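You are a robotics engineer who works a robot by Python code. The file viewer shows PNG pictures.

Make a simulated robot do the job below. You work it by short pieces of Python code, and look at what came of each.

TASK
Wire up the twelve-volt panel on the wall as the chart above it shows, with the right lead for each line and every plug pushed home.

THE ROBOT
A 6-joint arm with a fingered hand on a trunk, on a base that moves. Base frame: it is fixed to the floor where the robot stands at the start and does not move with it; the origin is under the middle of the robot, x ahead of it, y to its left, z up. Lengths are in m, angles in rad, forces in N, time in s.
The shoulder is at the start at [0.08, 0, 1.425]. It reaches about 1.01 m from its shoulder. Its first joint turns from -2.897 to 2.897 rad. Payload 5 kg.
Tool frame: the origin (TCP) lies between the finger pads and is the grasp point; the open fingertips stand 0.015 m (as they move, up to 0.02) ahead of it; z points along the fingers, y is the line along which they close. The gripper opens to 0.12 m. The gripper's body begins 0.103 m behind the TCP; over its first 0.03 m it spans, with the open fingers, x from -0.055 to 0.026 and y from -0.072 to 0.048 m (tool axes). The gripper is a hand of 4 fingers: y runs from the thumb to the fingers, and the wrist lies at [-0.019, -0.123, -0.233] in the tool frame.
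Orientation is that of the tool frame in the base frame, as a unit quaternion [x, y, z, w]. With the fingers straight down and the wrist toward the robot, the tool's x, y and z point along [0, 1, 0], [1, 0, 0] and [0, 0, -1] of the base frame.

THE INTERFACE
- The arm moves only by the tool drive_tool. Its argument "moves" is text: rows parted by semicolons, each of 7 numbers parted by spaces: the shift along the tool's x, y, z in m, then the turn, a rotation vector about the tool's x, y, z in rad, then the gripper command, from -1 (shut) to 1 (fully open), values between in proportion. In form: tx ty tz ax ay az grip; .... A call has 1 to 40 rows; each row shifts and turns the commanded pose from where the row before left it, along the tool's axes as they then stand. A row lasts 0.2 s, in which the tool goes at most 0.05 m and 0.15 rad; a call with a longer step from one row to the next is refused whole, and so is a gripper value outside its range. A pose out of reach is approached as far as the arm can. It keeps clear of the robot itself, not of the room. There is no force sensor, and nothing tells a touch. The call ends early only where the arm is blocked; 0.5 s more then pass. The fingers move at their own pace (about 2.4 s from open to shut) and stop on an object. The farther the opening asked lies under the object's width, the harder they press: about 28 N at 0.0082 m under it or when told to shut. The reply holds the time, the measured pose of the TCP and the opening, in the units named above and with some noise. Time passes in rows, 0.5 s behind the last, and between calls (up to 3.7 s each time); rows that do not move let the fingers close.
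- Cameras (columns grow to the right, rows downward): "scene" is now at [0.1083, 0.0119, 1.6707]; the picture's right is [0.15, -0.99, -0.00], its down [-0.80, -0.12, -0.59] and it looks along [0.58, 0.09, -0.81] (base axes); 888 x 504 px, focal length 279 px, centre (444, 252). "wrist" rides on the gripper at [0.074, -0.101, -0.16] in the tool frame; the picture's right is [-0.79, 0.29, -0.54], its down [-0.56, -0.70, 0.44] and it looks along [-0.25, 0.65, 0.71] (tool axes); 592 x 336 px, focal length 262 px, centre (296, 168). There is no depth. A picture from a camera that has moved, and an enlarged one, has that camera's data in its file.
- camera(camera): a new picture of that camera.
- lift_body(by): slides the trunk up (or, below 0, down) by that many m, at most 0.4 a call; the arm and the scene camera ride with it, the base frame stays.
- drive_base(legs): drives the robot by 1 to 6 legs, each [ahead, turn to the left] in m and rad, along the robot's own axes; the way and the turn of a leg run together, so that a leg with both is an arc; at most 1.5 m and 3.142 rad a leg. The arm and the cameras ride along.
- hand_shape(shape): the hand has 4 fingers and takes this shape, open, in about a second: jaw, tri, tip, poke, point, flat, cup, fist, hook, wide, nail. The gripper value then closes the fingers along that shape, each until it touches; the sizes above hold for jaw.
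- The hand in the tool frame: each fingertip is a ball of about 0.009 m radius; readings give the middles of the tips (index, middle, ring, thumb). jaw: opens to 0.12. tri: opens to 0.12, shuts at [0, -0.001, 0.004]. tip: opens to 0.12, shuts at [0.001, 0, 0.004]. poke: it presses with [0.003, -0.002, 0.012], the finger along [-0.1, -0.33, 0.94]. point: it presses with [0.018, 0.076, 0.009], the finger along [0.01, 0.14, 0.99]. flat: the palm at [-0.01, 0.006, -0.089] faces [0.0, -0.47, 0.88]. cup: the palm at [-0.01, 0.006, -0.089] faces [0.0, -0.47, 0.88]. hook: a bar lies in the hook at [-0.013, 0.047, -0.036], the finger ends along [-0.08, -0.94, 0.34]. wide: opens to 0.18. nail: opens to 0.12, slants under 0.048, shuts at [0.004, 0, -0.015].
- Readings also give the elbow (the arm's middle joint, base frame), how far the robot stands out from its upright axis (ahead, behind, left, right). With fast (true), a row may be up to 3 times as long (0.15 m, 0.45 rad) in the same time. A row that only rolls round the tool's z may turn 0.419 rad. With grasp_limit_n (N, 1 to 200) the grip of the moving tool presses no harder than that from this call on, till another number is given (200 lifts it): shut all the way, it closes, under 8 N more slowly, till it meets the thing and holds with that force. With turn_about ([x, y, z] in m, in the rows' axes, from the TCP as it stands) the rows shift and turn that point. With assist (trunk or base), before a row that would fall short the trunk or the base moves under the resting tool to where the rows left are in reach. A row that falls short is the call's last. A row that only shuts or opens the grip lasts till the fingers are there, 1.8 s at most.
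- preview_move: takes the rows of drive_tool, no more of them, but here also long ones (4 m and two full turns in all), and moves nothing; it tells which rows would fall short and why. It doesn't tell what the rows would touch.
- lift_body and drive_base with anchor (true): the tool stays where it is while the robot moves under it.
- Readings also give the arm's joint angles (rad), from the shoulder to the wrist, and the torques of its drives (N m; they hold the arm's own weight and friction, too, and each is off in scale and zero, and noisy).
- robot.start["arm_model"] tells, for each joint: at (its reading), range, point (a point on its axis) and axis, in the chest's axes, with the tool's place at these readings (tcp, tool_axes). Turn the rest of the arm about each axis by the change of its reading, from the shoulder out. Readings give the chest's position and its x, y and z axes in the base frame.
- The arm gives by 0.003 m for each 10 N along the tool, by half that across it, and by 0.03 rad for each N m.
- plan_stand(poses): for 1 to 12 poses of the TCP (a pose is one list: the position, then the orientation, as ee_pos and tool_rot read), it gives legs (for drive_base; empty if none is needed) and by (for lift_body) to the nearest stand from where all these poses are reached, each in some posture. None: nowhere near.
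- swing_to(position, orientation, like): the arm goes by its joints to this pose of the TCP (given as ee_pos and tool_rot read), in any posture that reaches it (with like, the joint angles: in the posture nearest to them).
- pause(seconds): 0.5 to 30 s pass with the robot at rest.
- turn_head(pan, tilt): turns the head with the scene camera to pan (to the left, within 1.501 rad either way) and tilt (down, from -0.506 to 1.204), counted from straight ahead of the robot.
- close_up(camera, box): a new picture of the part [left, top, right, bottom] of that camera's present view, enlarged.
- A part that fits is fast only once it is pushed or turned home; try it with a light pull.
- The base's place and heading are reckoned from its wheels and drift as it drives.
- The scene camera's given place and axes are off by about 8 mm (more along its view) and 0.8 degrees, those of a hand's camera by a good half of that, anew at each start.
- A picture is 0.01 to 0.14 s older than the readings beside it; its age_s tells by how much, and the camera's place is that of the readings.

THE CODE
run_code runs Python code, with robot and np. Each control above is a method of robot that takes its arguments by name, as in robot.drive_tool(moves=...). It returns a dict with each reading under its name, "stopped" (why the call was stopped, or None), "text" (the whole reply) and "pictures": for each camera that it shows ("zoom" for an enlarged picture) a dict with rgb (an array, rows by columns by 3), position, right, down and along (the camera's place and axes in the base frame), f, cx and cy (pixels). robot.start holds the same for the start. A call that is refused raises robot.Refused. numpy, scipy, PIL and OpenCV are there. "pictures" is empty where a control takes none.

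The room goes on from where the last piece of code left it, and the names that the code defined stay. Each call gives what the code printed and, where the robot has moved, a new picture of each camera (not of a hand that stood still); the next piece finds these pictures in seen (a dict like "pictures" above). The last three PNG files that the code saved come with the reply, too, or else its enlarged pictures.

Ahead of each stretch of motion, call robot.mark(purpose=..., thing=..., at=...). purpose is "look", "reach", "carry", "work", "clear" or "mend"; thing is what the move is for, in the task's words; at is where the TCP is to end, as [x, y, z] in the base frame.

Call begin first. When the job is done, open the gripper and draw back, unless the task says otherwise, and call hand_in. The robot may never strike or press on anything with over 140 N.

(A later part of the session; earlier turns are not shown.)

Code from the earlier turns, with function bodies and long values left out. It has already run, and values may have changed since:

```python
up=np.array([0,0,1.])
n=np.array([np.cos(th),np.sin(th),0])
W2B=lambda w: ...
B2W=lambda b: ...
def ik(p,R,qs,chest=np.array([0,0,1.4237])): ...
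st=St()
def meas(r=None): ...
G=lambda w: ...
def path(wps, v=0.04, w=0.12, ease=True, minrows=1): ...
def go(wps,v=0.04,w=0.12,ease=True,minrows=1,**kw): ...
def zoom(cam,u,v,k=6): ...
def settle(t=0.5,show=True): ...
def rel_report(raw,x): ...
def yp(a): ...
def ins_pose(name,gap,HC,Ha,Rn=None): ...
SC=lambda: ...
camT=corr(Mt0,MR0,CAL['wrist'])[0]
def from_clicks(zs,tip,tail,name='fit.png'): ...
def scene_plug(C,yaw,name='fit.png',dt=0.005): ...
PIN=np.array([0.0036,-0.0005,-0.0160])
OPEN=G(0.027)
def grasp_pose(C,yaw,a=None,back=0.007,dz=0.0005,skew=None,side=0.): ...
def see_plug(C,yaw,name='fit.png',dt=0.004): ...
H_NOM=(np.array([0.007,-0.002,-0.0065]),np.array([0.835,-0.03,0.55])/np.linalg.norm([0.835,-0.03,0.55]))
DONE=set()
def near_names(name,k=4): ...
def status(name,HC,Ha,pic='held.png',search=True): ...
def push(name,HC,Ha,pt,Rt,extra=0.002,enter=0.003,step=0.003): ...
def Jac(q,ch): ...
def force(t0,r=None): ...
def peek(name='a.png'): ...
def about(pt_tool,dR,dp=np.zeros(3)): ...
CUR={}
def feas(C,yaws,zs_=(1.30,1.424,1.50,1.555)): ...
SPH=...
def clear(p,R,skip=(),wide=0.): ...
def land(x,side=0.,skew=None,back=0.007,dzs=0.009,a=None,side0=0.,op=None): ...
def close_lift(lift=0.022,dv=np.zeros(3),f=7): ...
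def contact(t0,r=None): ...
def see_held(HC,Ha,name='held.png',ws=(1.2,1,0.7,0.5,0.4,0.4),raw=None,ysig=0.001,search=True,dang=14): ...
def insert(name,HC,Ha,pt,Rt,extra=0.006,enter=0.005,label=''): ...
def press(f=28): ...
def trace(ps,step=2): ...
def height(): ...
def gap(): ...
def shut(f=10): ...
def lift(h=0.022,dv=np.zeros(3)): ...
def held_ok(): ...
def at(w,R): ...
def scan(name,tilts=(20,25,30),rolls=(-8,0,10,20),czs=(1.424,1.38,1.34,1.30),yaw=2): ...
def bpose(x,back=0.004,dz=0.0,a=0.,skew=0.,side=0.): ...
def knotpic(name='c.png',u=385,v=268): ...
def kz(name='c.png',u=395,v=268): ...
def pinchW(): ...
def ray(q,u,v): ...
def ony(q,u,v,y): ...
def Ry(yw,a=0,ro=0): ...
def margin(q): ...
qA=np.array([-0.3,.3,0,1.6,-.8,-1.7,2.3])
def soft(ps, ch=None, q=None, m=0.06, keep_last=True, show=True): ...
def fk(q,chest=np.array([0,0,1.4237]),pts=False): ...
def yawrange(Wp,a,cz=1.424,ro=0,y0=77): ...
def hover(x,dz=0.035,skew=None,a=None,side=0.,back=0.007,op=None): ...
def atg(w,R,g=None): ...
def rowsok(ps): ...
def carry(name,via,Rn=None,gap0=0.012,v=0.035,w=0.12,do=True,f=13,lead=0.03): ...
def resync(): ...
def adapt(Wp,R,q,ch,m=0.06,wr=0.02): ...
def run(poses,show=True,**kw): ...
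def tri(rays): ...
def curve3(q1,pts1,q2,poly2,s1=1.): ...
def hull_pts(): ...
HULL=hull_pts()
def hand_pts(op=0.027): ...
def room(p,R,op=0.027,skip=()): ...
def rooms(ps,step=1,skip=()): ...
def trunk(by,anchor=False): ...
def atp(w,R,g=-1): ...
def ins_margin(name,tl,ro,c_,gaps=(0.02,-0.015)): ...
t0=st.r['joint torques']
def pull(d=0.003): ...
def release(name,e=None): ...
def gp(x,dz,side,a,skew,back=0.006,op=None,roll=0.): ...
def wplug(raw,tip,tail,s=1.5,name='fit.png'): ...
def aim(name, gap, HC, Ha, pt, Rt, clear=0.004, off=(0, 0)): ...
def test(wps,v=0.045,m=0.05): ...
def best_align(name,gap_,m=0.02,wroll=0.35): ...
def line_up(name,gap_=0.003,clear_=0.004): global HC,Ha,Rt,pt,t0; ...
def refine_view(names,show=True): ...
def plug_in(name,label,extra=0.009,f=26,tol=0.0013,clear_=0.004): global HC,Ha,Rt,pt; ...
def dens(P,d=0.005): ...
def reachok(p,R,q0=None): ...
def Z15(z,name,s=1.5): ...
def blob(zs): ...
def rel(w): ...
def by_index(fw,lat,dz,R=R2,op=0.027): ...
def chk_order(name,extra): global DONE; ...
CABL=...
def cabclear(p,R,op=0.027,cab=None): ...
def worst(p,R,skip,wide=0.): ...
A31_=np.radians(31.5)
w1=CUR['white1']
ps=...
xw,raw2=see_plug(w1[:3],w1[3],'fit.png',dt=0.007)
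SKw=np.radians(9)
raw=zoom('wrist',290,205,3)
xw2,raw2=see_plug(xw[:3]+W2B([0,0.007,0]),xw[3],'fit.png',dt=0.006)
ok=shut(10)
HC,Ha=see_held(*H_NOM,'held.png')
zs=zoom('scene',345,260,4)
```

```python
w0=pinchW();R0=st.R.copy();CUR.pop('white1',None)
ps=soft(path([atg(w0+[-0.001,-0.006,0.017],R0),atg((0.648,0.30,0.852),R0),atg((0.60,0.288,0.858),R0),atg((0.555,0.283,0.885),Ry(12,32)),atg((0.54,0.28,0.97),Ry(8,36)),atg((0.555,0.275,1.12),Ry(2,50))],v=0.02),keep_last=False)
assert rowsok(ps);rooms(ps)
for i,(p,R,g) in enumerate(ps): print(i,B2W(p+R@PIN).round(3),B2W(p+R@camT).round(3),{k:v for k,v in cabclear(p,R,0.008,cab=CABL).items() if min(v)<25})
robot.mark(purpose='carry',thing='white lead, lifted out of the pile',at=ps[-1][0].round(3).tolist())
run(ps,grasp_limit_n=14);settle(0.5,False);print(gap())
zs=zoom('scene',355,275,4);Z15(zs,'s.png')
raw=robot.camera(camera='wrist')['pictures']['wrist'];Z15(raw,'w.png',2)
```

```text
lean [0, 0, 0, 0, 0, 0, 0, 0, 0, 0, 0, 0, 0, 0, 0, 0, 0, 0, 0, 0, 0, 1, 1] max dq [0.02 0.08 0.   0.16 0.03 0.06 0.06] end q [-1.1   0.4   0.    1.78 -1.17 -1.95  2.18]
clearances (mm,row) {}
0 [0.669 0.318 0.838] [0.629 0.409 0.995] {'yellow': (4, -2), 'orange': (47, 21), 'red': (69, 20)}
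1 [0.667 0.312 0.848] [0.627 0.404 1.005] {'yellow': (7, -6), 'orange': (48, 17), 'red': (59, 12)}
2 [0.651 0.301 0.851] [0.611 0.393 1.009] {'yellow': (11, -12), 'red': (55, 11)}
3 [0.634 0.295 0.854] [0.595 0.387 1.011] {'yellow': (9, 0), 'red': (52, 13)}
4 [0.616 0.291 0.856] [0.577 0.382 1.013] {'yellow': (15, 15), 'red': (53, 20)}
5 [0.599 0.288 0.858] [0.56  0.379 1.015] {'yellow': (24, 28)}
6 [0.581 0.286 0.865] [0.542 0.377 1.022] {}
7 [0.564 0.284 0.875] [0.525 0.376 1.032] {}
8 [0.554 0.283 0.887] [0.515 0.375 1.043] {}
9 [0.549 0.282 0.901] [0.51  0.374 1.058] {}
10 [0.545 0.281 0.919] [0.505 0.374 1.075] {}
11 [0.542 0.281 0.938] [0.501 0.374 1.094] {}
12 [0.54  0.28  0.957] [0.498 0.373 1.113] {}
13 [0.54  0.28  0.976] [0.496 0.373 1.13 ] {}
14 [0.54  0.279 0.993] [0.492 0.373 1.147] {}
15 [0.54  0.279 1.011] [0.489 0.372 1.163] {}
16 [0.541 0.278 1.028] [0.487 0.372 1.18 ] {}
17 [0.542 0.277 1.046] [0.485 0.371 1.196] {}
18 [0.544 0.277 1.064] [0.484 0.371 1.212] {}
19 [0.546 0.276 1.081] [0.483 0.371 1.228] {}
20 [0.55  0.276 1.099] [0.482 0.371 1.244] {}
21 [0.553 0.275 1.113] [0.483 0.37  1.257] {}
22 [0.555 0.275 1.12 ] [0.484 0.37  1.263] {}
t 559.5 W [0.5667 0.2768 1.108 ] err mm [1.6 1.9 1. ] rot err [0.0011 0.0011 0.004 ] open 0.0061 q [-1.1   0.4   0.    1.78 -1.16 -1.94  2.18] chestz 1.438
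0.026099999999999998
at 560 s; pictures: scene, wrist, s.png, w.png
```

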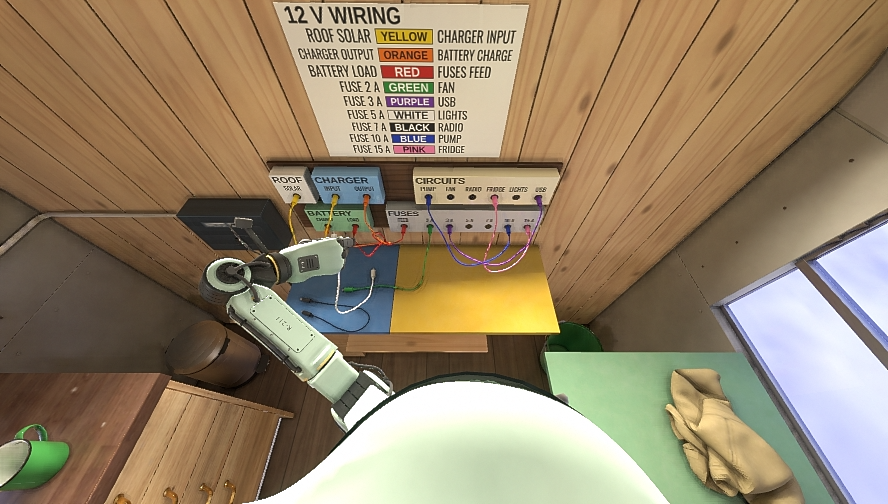

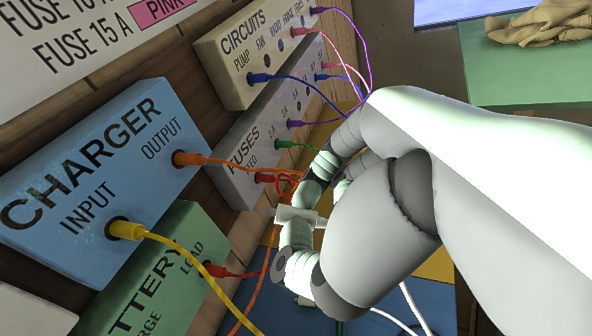

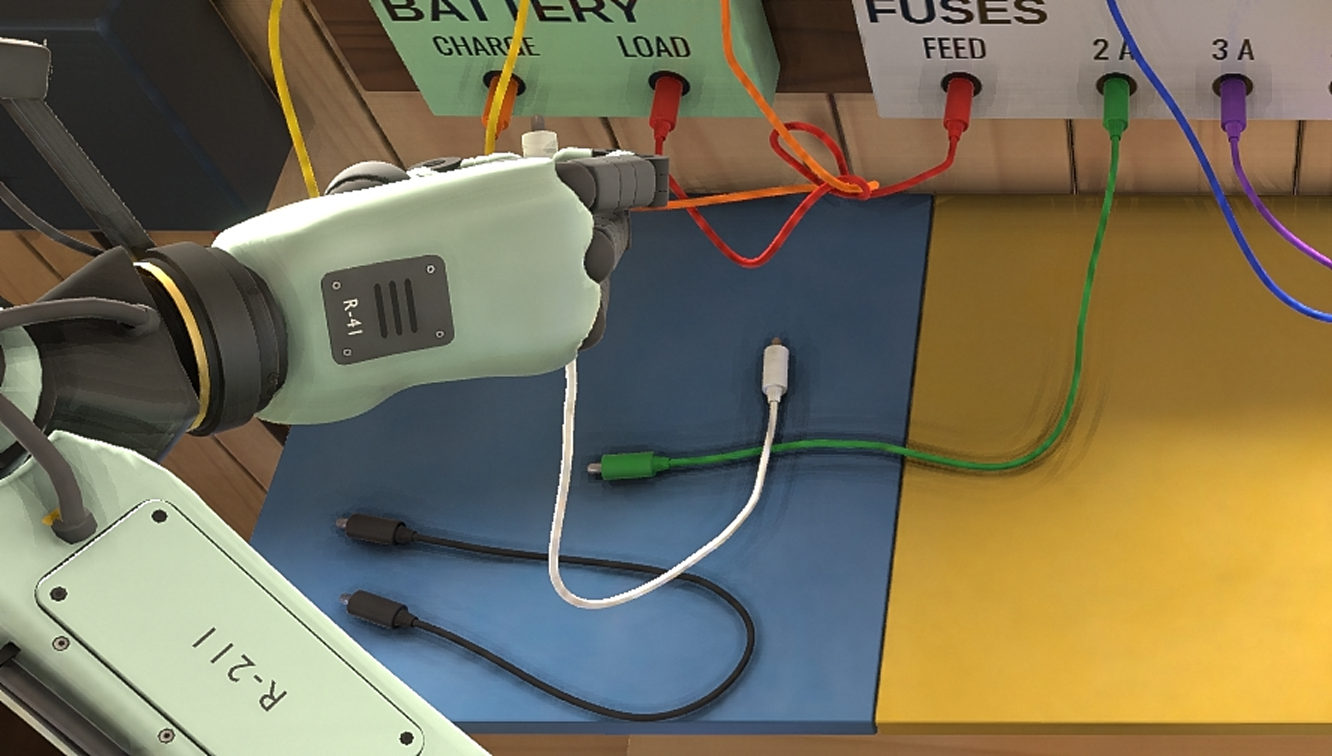

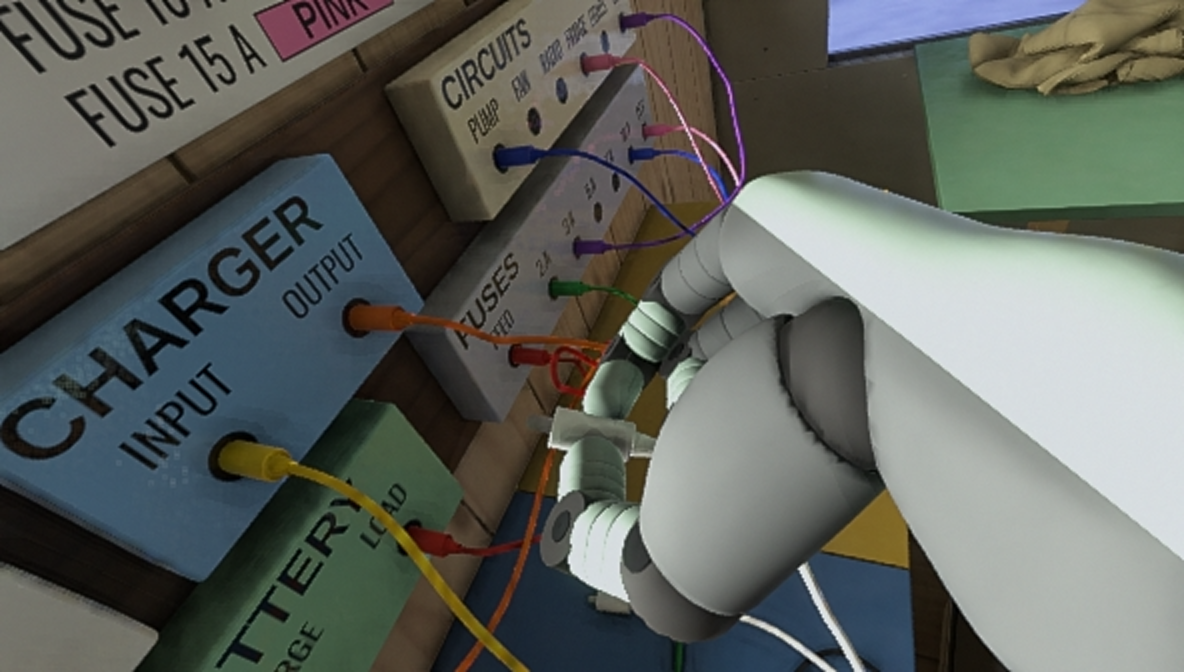

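```python
ps=soft(path([atg((0.585,0.275,1.23),Ry(-2,62)),atg((0.605,0.27,1.31),Ry(-4,70))],v=0.025,ease=False),keep_last=False)
sv=(st.p.copy(),st.R.copy());st.p,st.R=ps[-1][0],ps[-1][1]
ps2=path([atg((0.605,0.268,1.35),Ry(-4,72)),atg((0.585,0.262,1.39),Ry(-5,73))],v=0.01,ease=False);st.p,st.R=sv
ps=soft(ps+ps2,keep_last=False);assert rowsok(ps);rooms(ps)
robot.mark(purpose='carry',thing='white lead, lifted out of the pile',at=ps[-1][0].round(3).tolist())
run(ps,grasp_limit_n=14);settle(0.5,False);print(gap())
zs=zoom('scene',365,270,4);Z15(zs,'s.png')
HC,Ha=see_held(HC,Ha,'held.png')
```

```text
lean [0, 0, 0, 0, 0, 0, 0, 0, 0] max dq [0.01 0.03 0.   0.   0.04 0.02 0.01] end q [-1.06  0.64  0.    1.78 -1.45 -1.83  2.11]
lean [0, 0, 0, 0, 0, 0, 0, 0, 0, 0, 0, 0, 0, 0, 0, 0, 0, 0] max dq [0.01 0.03 0.   0.02 0.04 0.02 0.02] end q [-1.09  0.74  0.    1.85 -1.55 -1.83  1.96]
clearances (mm,row) {}
t 564.3 W [0.6025 0.2626 1.3812] err mm [ 3.4  2.3 -0.7] rot err [-0.0017 -0.0011  0.0015] open 0.0061 q [-1.09  0.74  0.    1.84 -1.55 -1.83  1.97] chestz 1.438
0.026099999999999998
W [0.5905 0.2669 1.3915] yaw 5.5 pit 47.3 n [(39, 26)] med 0.27 sd [0.6 0.4 0.4] [1.4 1.1] dr -0.08
HC [  5.4  -4.  -12.3] tilt 25.3 skew -7.2 pin [26.3 -6.9 -2.4] ym -3.5 s -3.7 cam clear -7
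at 565 s; pictures: scene, wrist, s.png, held.png
```

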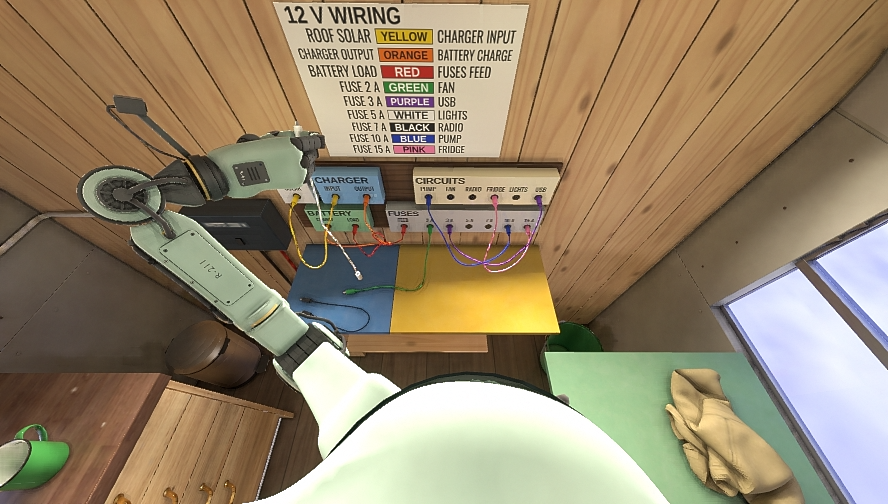

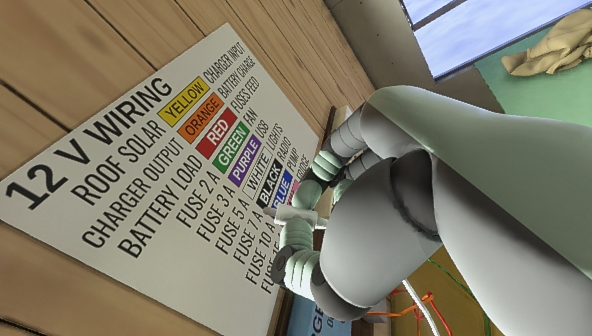

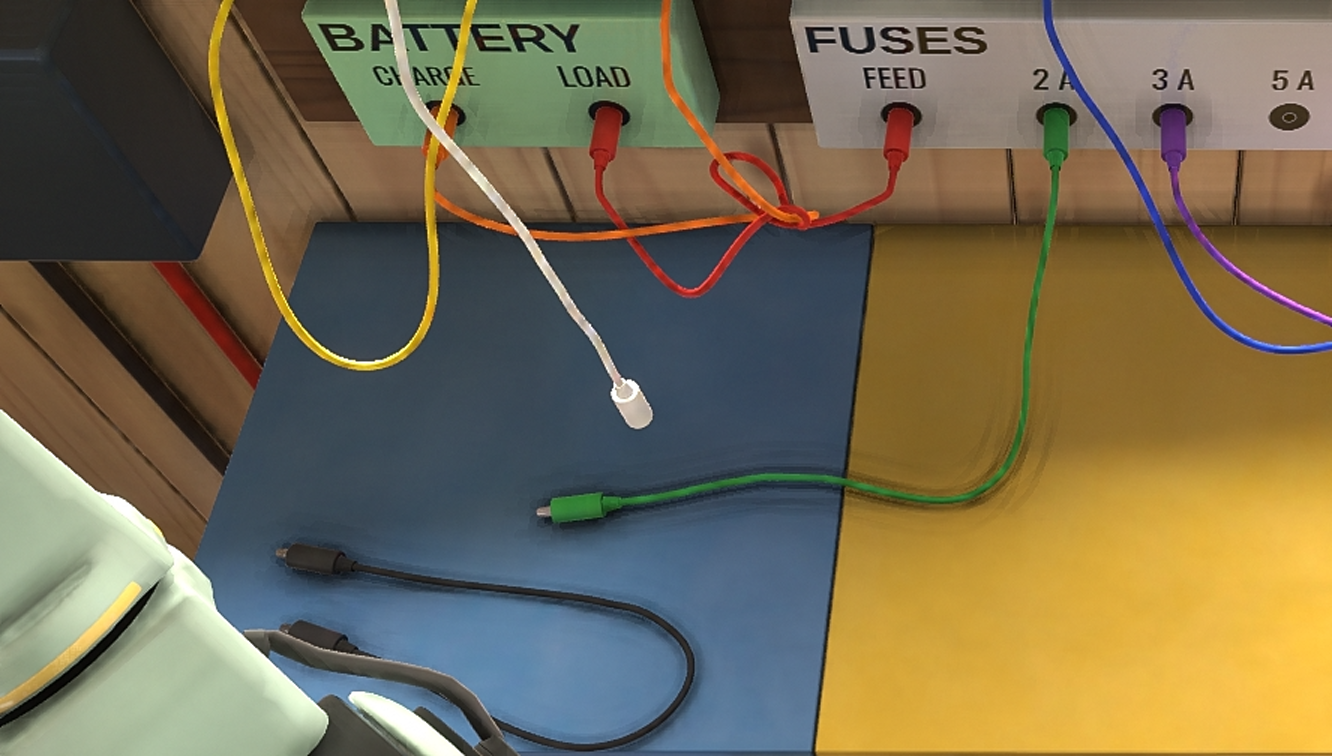

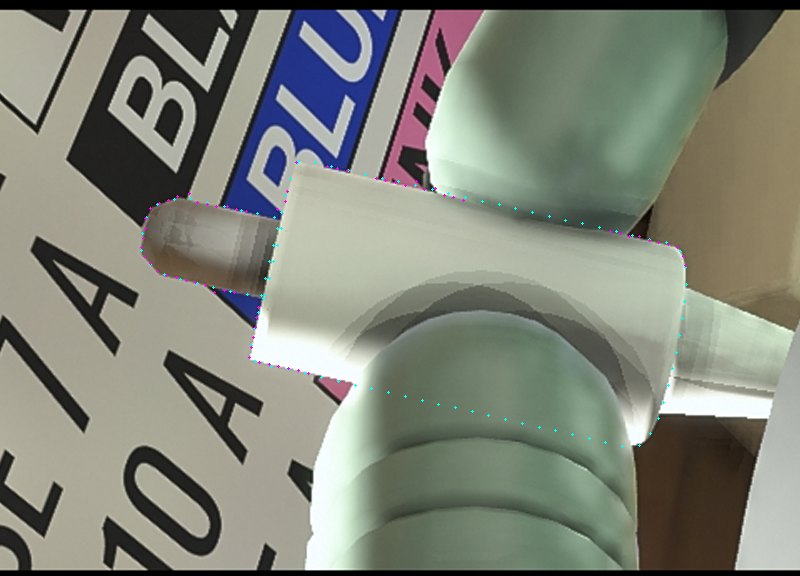

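```python
ps=path([atg((0.53,0.15,1.385),Ry(-10,73)),atg((0.502,0.0,1.36),Ry(-17,71))],v=0.0135,ease=False);print(len(ps))
sv=(st.p.copy(),st.R.copy());st.p,st.R=ps[-1][0],ps[-1][1]
ps2=path([atg((0.497,-0.03,1.333),Ry(-18,69)),atg((0.494,-0.09,1.305),Ry(-20,66))],v=0.012,ease=False);st.p,st.R=sv
ps=soft(ps+ps2,keep_last=False);assert rowsok(ps)
robot.mark(purpose='carry',thing='first plug of the white lead to LIGHTS, laying its other end on the table',at=atg((0.69,-0.212,1.116),Ry(0,28))[0].round(3).tolist())
run(ps,grasp_limit_n=14)
zs=zoom('scene',460,290,4);Z15(zs,'s.png')
```

```text
21
lean [0, 0, 0, 0, 0, 0, 0, 0, 0, 0, 0, 0, 0, 0, 0, 0, 0, 0, 0, 0, 0, 0, 0, 1, 2, 3, 4, 4, 5, 5] max dq [0.03 0.03 0.   0.04 0.02 0.   0.02] end q [-0.56  0.3   0.    2.51 -1.44 -1.86  1.64]
t 571.9 W [ 0.5079 -0.0953  1.2947] err mm [ 2.4  1.  -0.5] rot err [ 0.0021 -0.0013  0.0056] open 0.0061 q [-0.56  0.3   0.    2.5  -1.44 -1.86  1.64] chestz 1.4376
at 572 s; pictures: scene, wrist, s.png
```

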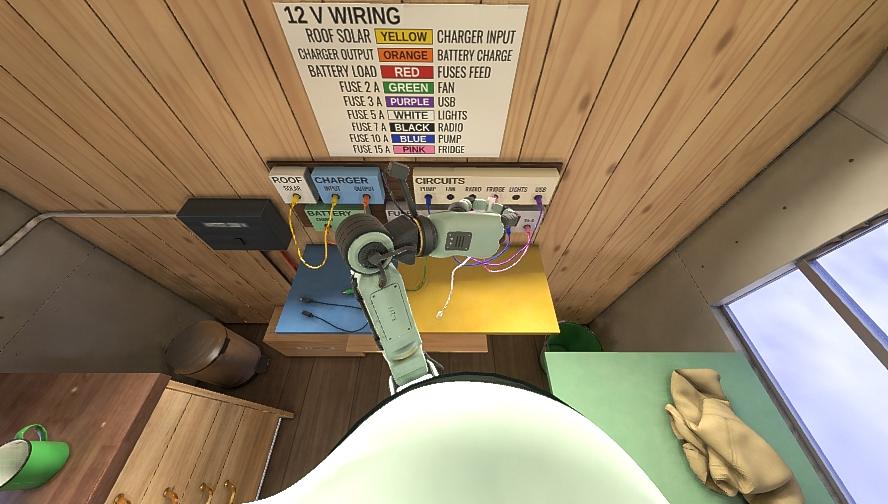

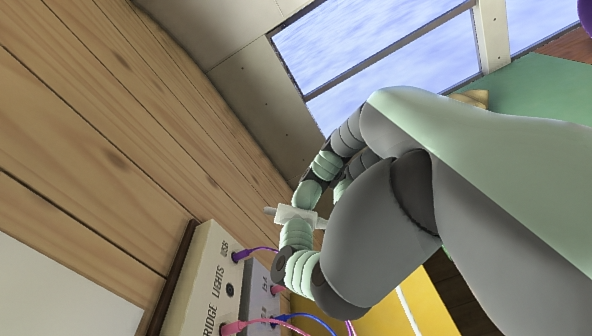

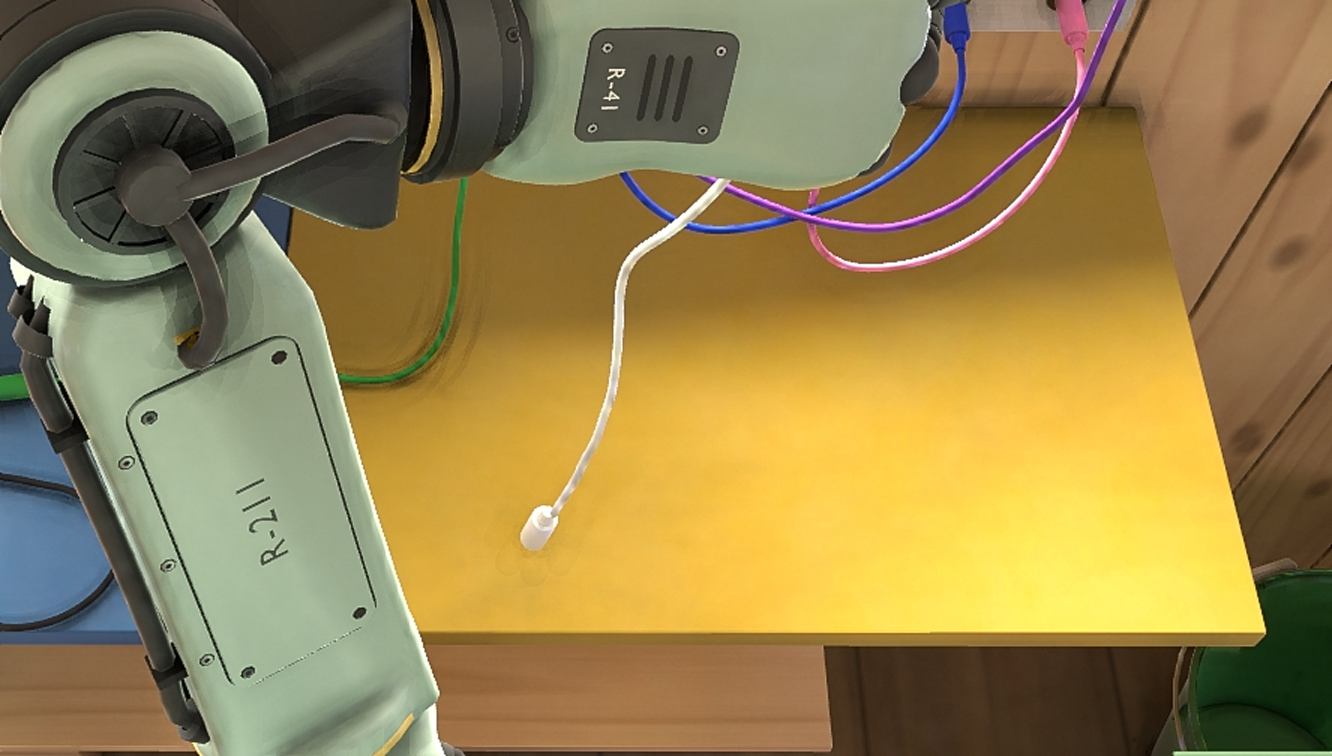

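```python
c_=np.array(st.r['chest position'])
for ro in (0,4,8):
    p,R=ins_pose('LIGHTS',-0.0093,HC,Ha,Ry(0,25,ro));q_,e=ik(p,R,qA,c_);print(ro,room(p,R,0.008),room(p,R,0.02),q_.round(2),round(margin(q_),2))
H=hand_pts(0.008);X=np.array([B2W(p+R@h[:3]) for h in H]);d=0.724-X[:,0]-H[:,3];o=np.argsort(d)[:5];print([(int(i)-len(HULL),round(d[i]*1000,1),X[i].round(3).tolist()) for i in o],list(SPH))
via=[atg((0.498,-0.15,1.26),Ry(-20,58)),atg((0.51,-0.205,1.18),Ry(-16,42)),atg((0.55,-0.225,1.135),Ry(-10,30)),atg((0.62,-0.216,1.126),Ry(-7,26,3))]
ps=carry('LIGHTS',via,Rn=Ry(0,25,4),gap0=0.014,lead=0.02,v=0.022,do=False);rooms(ps)
```

```text
0 {'circuits': 5, 'USB': 16, 'FRIDGE': 6} {'circuits': 4, 'USB': 11, 'FRIDGE': 2} [-0.03  0.56  0.    1.71 -0.66 -1.78  1.41] 0.23
4 {'circuits': 5, 'USB': 15, 'FRIDGE': 9} {'circuits': 4, 'USB': 9, 'FRIDGE': 5} [-0.    0.58  0.    1.71 -0.59 -1.82  1.42] 0.19
8 {'circuits': 5, 'USB': 13, 'FRIDGE': 12} {'circuits': 4, 'USB': 8, 'FRIDGE': 8} [ 0.03  0.6   0.    1.71 -0.52 -1.85  1.42] 0.16
[(14, np.float64(-11.5), [0.718, -0.134, 1.298]), (5, np.float64(5.0), [0.705, -0.173, 1.136]), (4, np.float64(5.2), [0.707, -0.188, 1.127]), (3, np.float64(6.2), [0.707, -0.202, 1.119]), (0, np.float64(10.0), [0.705, -0.228, 1.116])] ['idx', 'idxm', 'idxD', 'thb', 'thbm', 'thbI', 'midD', 'midm', 'midP', 'rngD', 'rngm', 'rngP']
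lean [0, 1, 3, 4, 4, 3, 1, 0, 0, 0, 0, 0, 0, 0, 0, 0, 0, 0, 0, 0] max dq [0.07 0.04 0.   0.08 0.11 0.02 0.04] end q [ 0.01  0.53  0.    1.8  -0.59 -1.85  1.39]
clearances (mm,row) {'FRIDGE': (10, 19), 'USB': (18, 19)}
at 572 s; pictures: none, as the robot has not moved
```

```python
run(ps,grasp_limit_n=14);settle(0.5,False);print(gap())
HC,Ha,pt,Rt=status('LIGHTS',HC,Ha)
zs=zoom('scene',470,265,3);Z15(zs,'s.png')
```

```text
t 580.1 W [ 0.6911 -0.2127  1.1025] err mm [4.5 2.  0.4] rot err [ 0.0008  0.0014 -0.0008] open 0.0057 q [ 0.    0.54  0.    1.78 -0.6  -1.85  1.39] chestz 1.4376
0.026300000000000004
sockets [] shift [0. 0. 0.] vs cmd [ 2.8  1.6 -0.2]
W [ 0.69   -0.2099  1.1153] yaw -3.0 pit 3.5 n [(46, 26)] med 0.18 sd [0.1 0.4 0.7] [0.6 1.1] dr -0.07
HC [  5.7  -4.2 -11.7] tilt 21.5 skew -4.3 pin [27.3 -5.9 -3.2] ym -3.7 s -3.8 cam clear -13
PIN vs LIGHTS fwd/left/up mm [-10.8   0.4   0.9] yaw -3.0 pitch 3.5
at 581 s; pictures: scene, wrist, held.png, s.png
```

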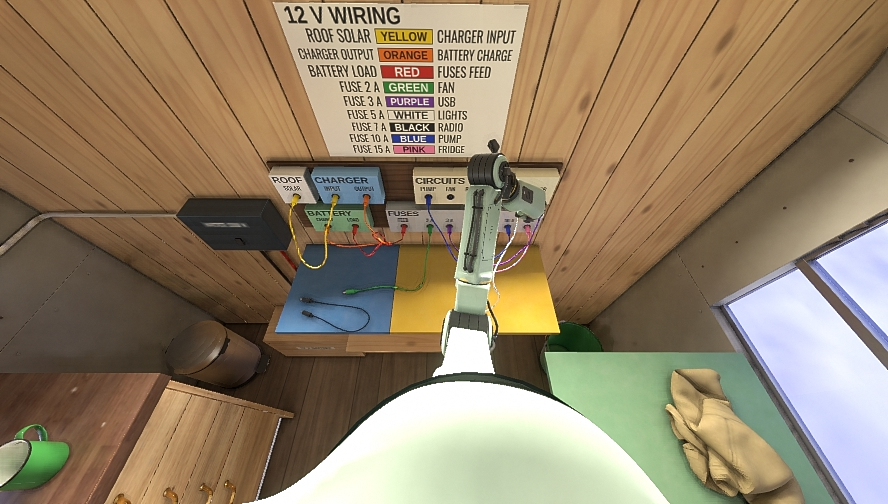

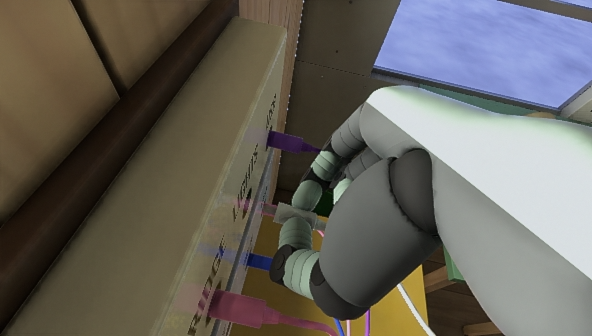

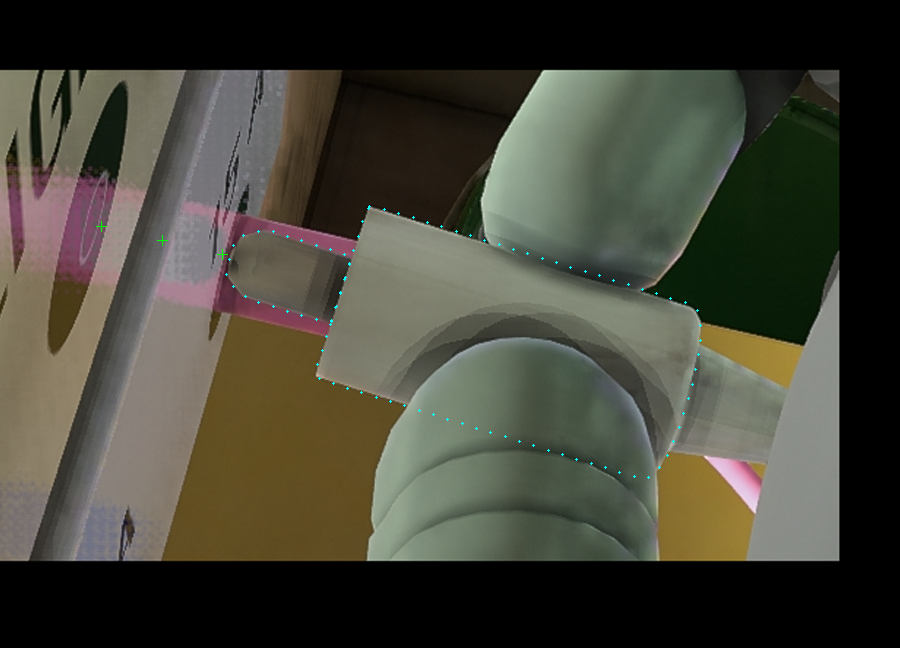

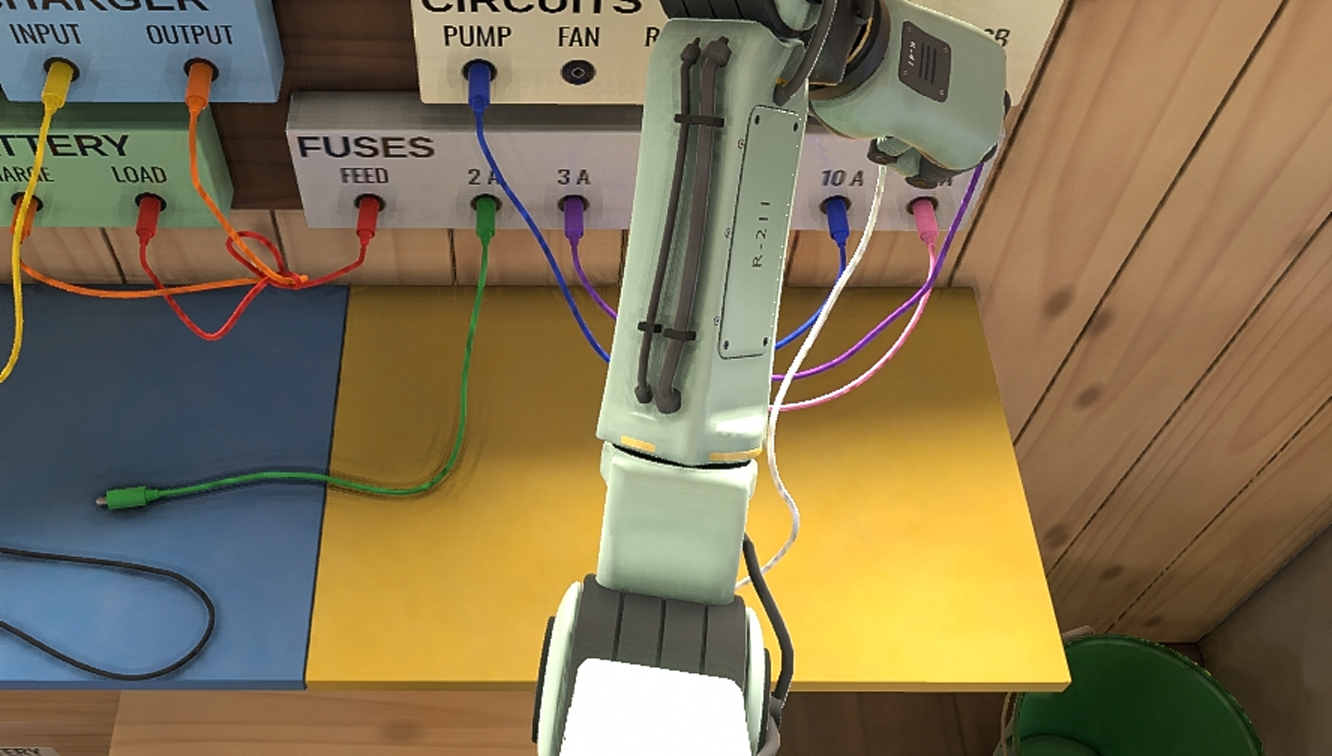

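```python
ok=plug_in('LIGHTS','white');print(ok)
```

```text
left over misalignment 0.0 deg
sockets [] shift [0. 0. 0.] vs cmd [4.  1.6 0.5]
W [ 0.6987 -0.2116  1.1162] yaw -0.3 pit -0.3 n [(46, 26)] med 0.19 sd [0.1 0.4 0.9] [0.7 1.3] dr -0.05
HC [  5.5  -4.  -11.4] tilt 22.1 skew -3.9 pin [27.  -5.5 -2.7] ym -3.7 s -3.7 cam clear -11
PIN vs LIGHTS fwd/left/up mm [-2.  -0.2  0.2] yaw -0.3 pitch -0.3
entered [2.2 0.5 1.4] [3.4 3.  0. ]
W [ 0.7054 -0.2117  1.1149] yaw -1.6 pit 0.7 n [(46, 20)] med 0.20 sd [0.1 0.4 0.8] [0.8 1.4] dr -0.05
HC [  5.   -4.2 -11.2] tilt 21.1 skew -2.6 pin [26.7 -5.3 -2.8] ym -3.7 s -3.2 cam clear -12
pin now [ 4.5 -0.9 -0.5] angle 1.7
pressed [10.7 -1.2  0.3] [-0.4  1.3  0.8] [0.0054, 0.0099, -0.0141] [0.0022, -0.0164, -0.0169]
True
at 585 s; pictures: scene, wrist, held.png, b.png, a.png
```

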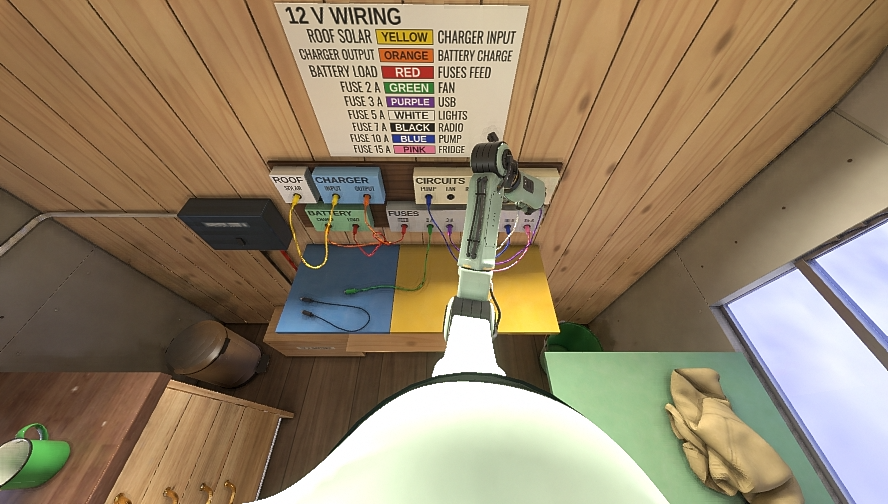

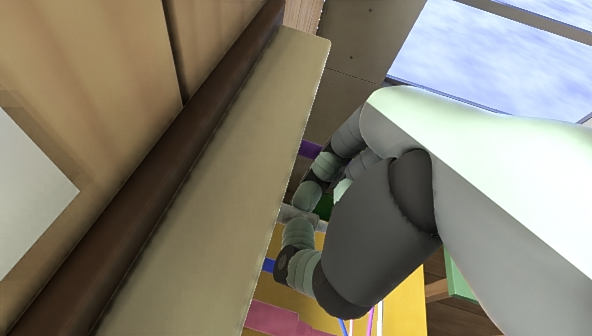

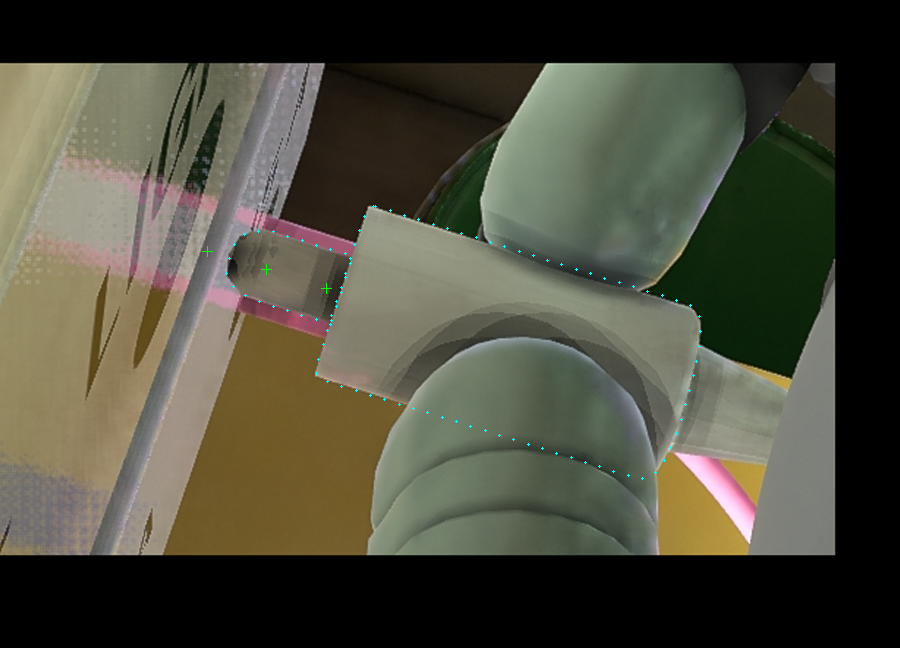

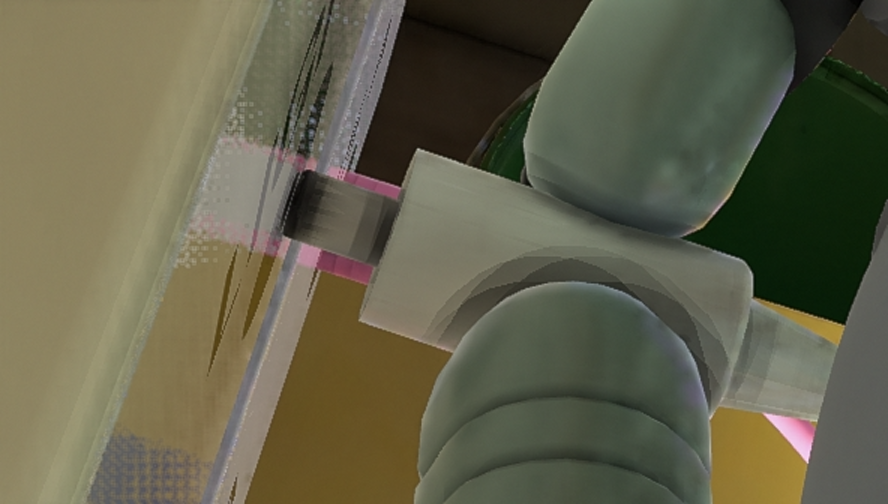

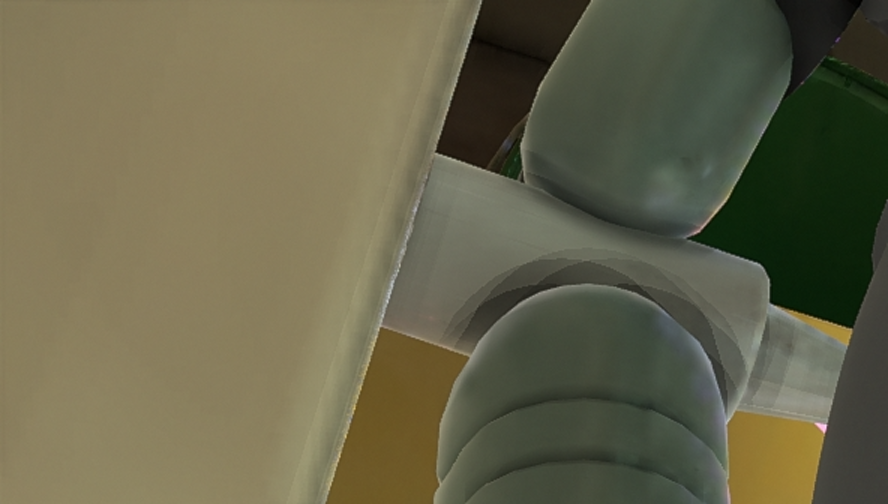

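```python
st.home=st.home+n*0.002;press(26);pull(0.0005+0.0035-0.0034*0);print(st.r['fingertips'][0],st.r['fingertips'][3])
```

```text
pressed [14.7 -2.5 -1.3] [-2.2  1.3  0.7] [0.0054, 0.0099, -0.0141] [0.0022, -0.0164, -0.0169]
pull [ 2.  -0.3 -2. ] [3.8 1.5 0.9]
[0.0054, 0.0099, -0.0141] [0.0022, -0.0164, -0.0169]
at 586 s; pictures: scene, wrist, a.png, b.png
```

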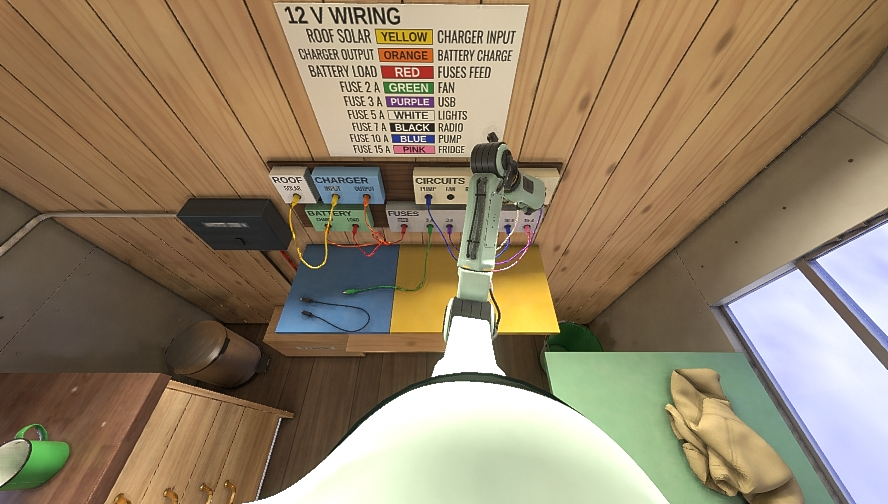

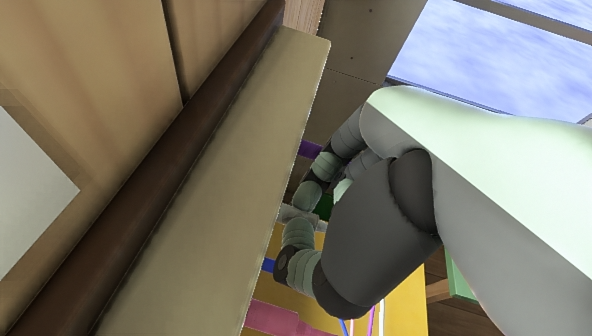

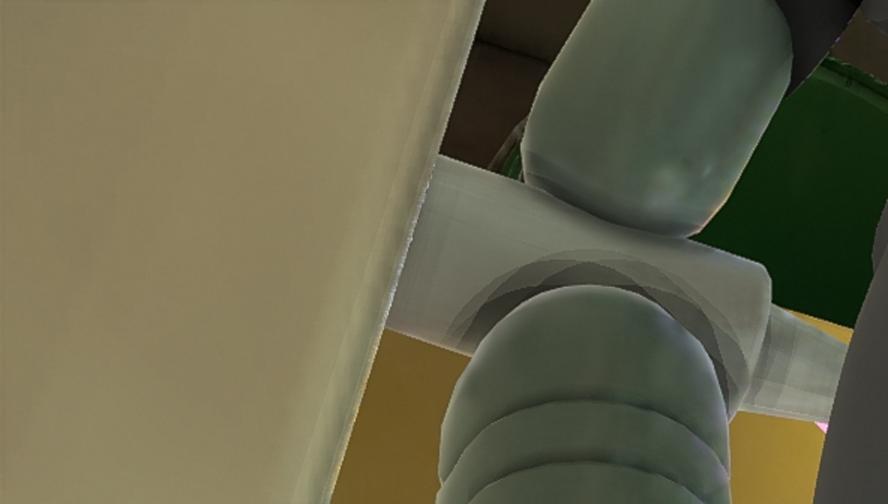

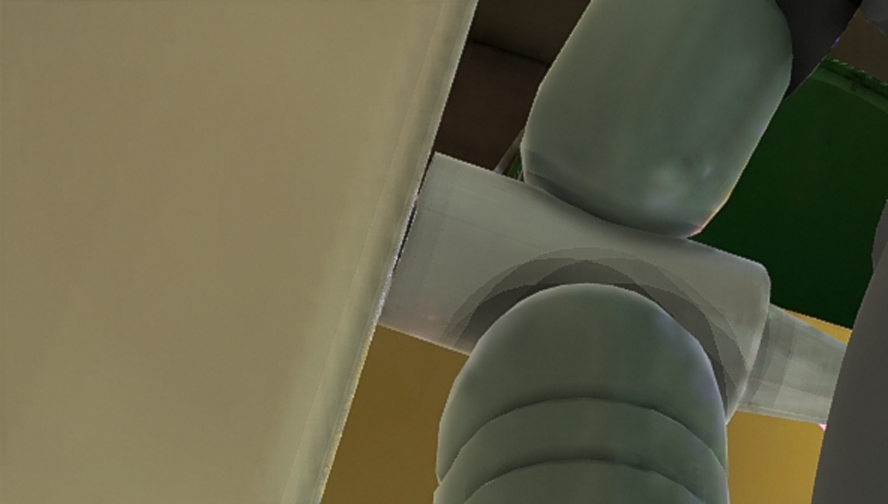

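```python
go([(st.p-n*0.0011,st.R,-1)],v=0.004,ease=False,show=False);print('pull',force(t0),(B2W(meas()[0]-st.p)*1000).round(1),st.r['fingertips'][0],st.r['fingertips'][3]);peek('b.png')
```

```text
pull [ 0.4 -0.  -0.9] [4.5 1.8 0.6] [0.0054, 0.0099, -0.0141] [0.0031, -0.0161, -0.0168]
at 587 s; pictures: scene, wrist, b.png
```

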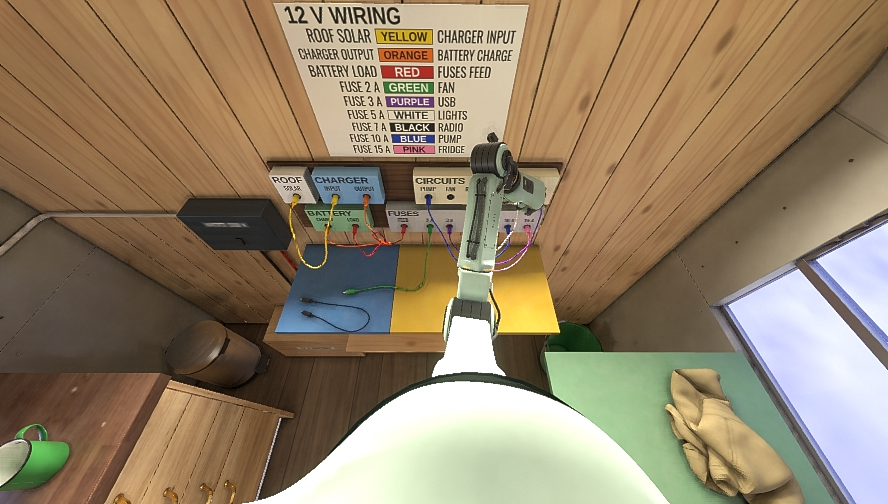

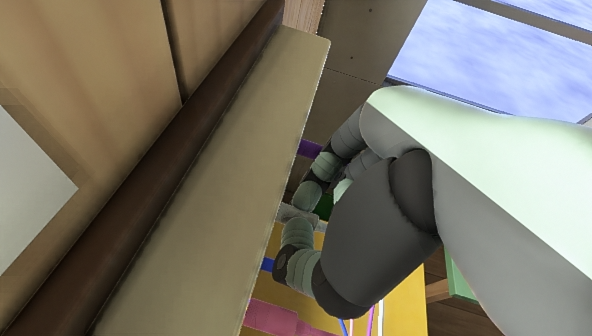

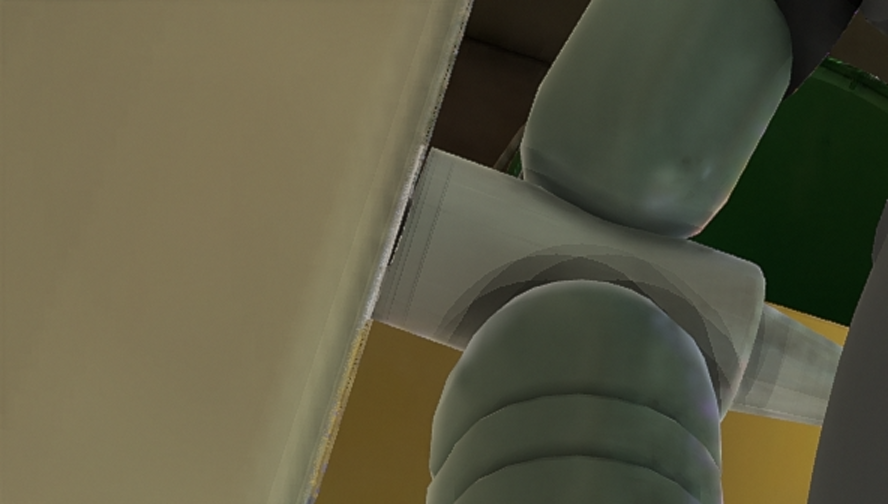

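```python
def release2(name,e=0.001,op=0.021):
    robot.mark(purpose='clear',thing='plug in '+name,at=(st.p+up*0.03-n*0.022).round(3).tolist())
    run([(st.p+n*e,st.R,st.g)],show=False);run([(st.p,st.R,G(op))],show=False);print('tips apart',gap())
DONE.add('LIGHTS');release2('LIGHTS')
w0=pinchW()
ps=soft(path([atg(w0+[-0.014,0,0.022],st.R,G(0.021)),atg(w0+[-0.07,-0.004,0.04],Ry(0,29,2),OPEN),atg((0.55,-0.23,1.12),Ry(25,32),OPEN),atg((0.50,-0.2,1.02),Ry(55,33),OPEN)],v=0.032,w=0.12))
rooms(ps,skip=('LIGHTS',));run(ps);settle(0.5,False)
zs=zoom('scene',470,285,4);Z15(zs,'s.png')
raw=robot.camera(camera='wrist')['pictures']['wrist'];Z15(raw,'w.png',2)
```

```text
tips apart 0.0414
lean [0, 0, 0, 0, 0, 0, 0, 0, 0, 0, 0, 0, 0] max dq [0.08 0.08 0.   0.17 0.14 0.06 0.14] end q [ 0.61 -0.02  0.    2.19  0.55 -1.51  0.21]
clearances (mm,row) {'circuits': (11, 0), 'USB': (14, 0), 'FRIDGE': (15, 0)}
t 591.4 W [ 0.5065 -0.1948  1.0034] err mm [ 2.8  0.8 -1.2] rot err [-0.0026  0.0018 -0.0005] open 0.0265 q [ 0.6  -0.02  0.    2.18  0.54 -1.5   0.21] chestz 1.4374
at 592 s; pictures: scene, wrist, s.png, w.png
```

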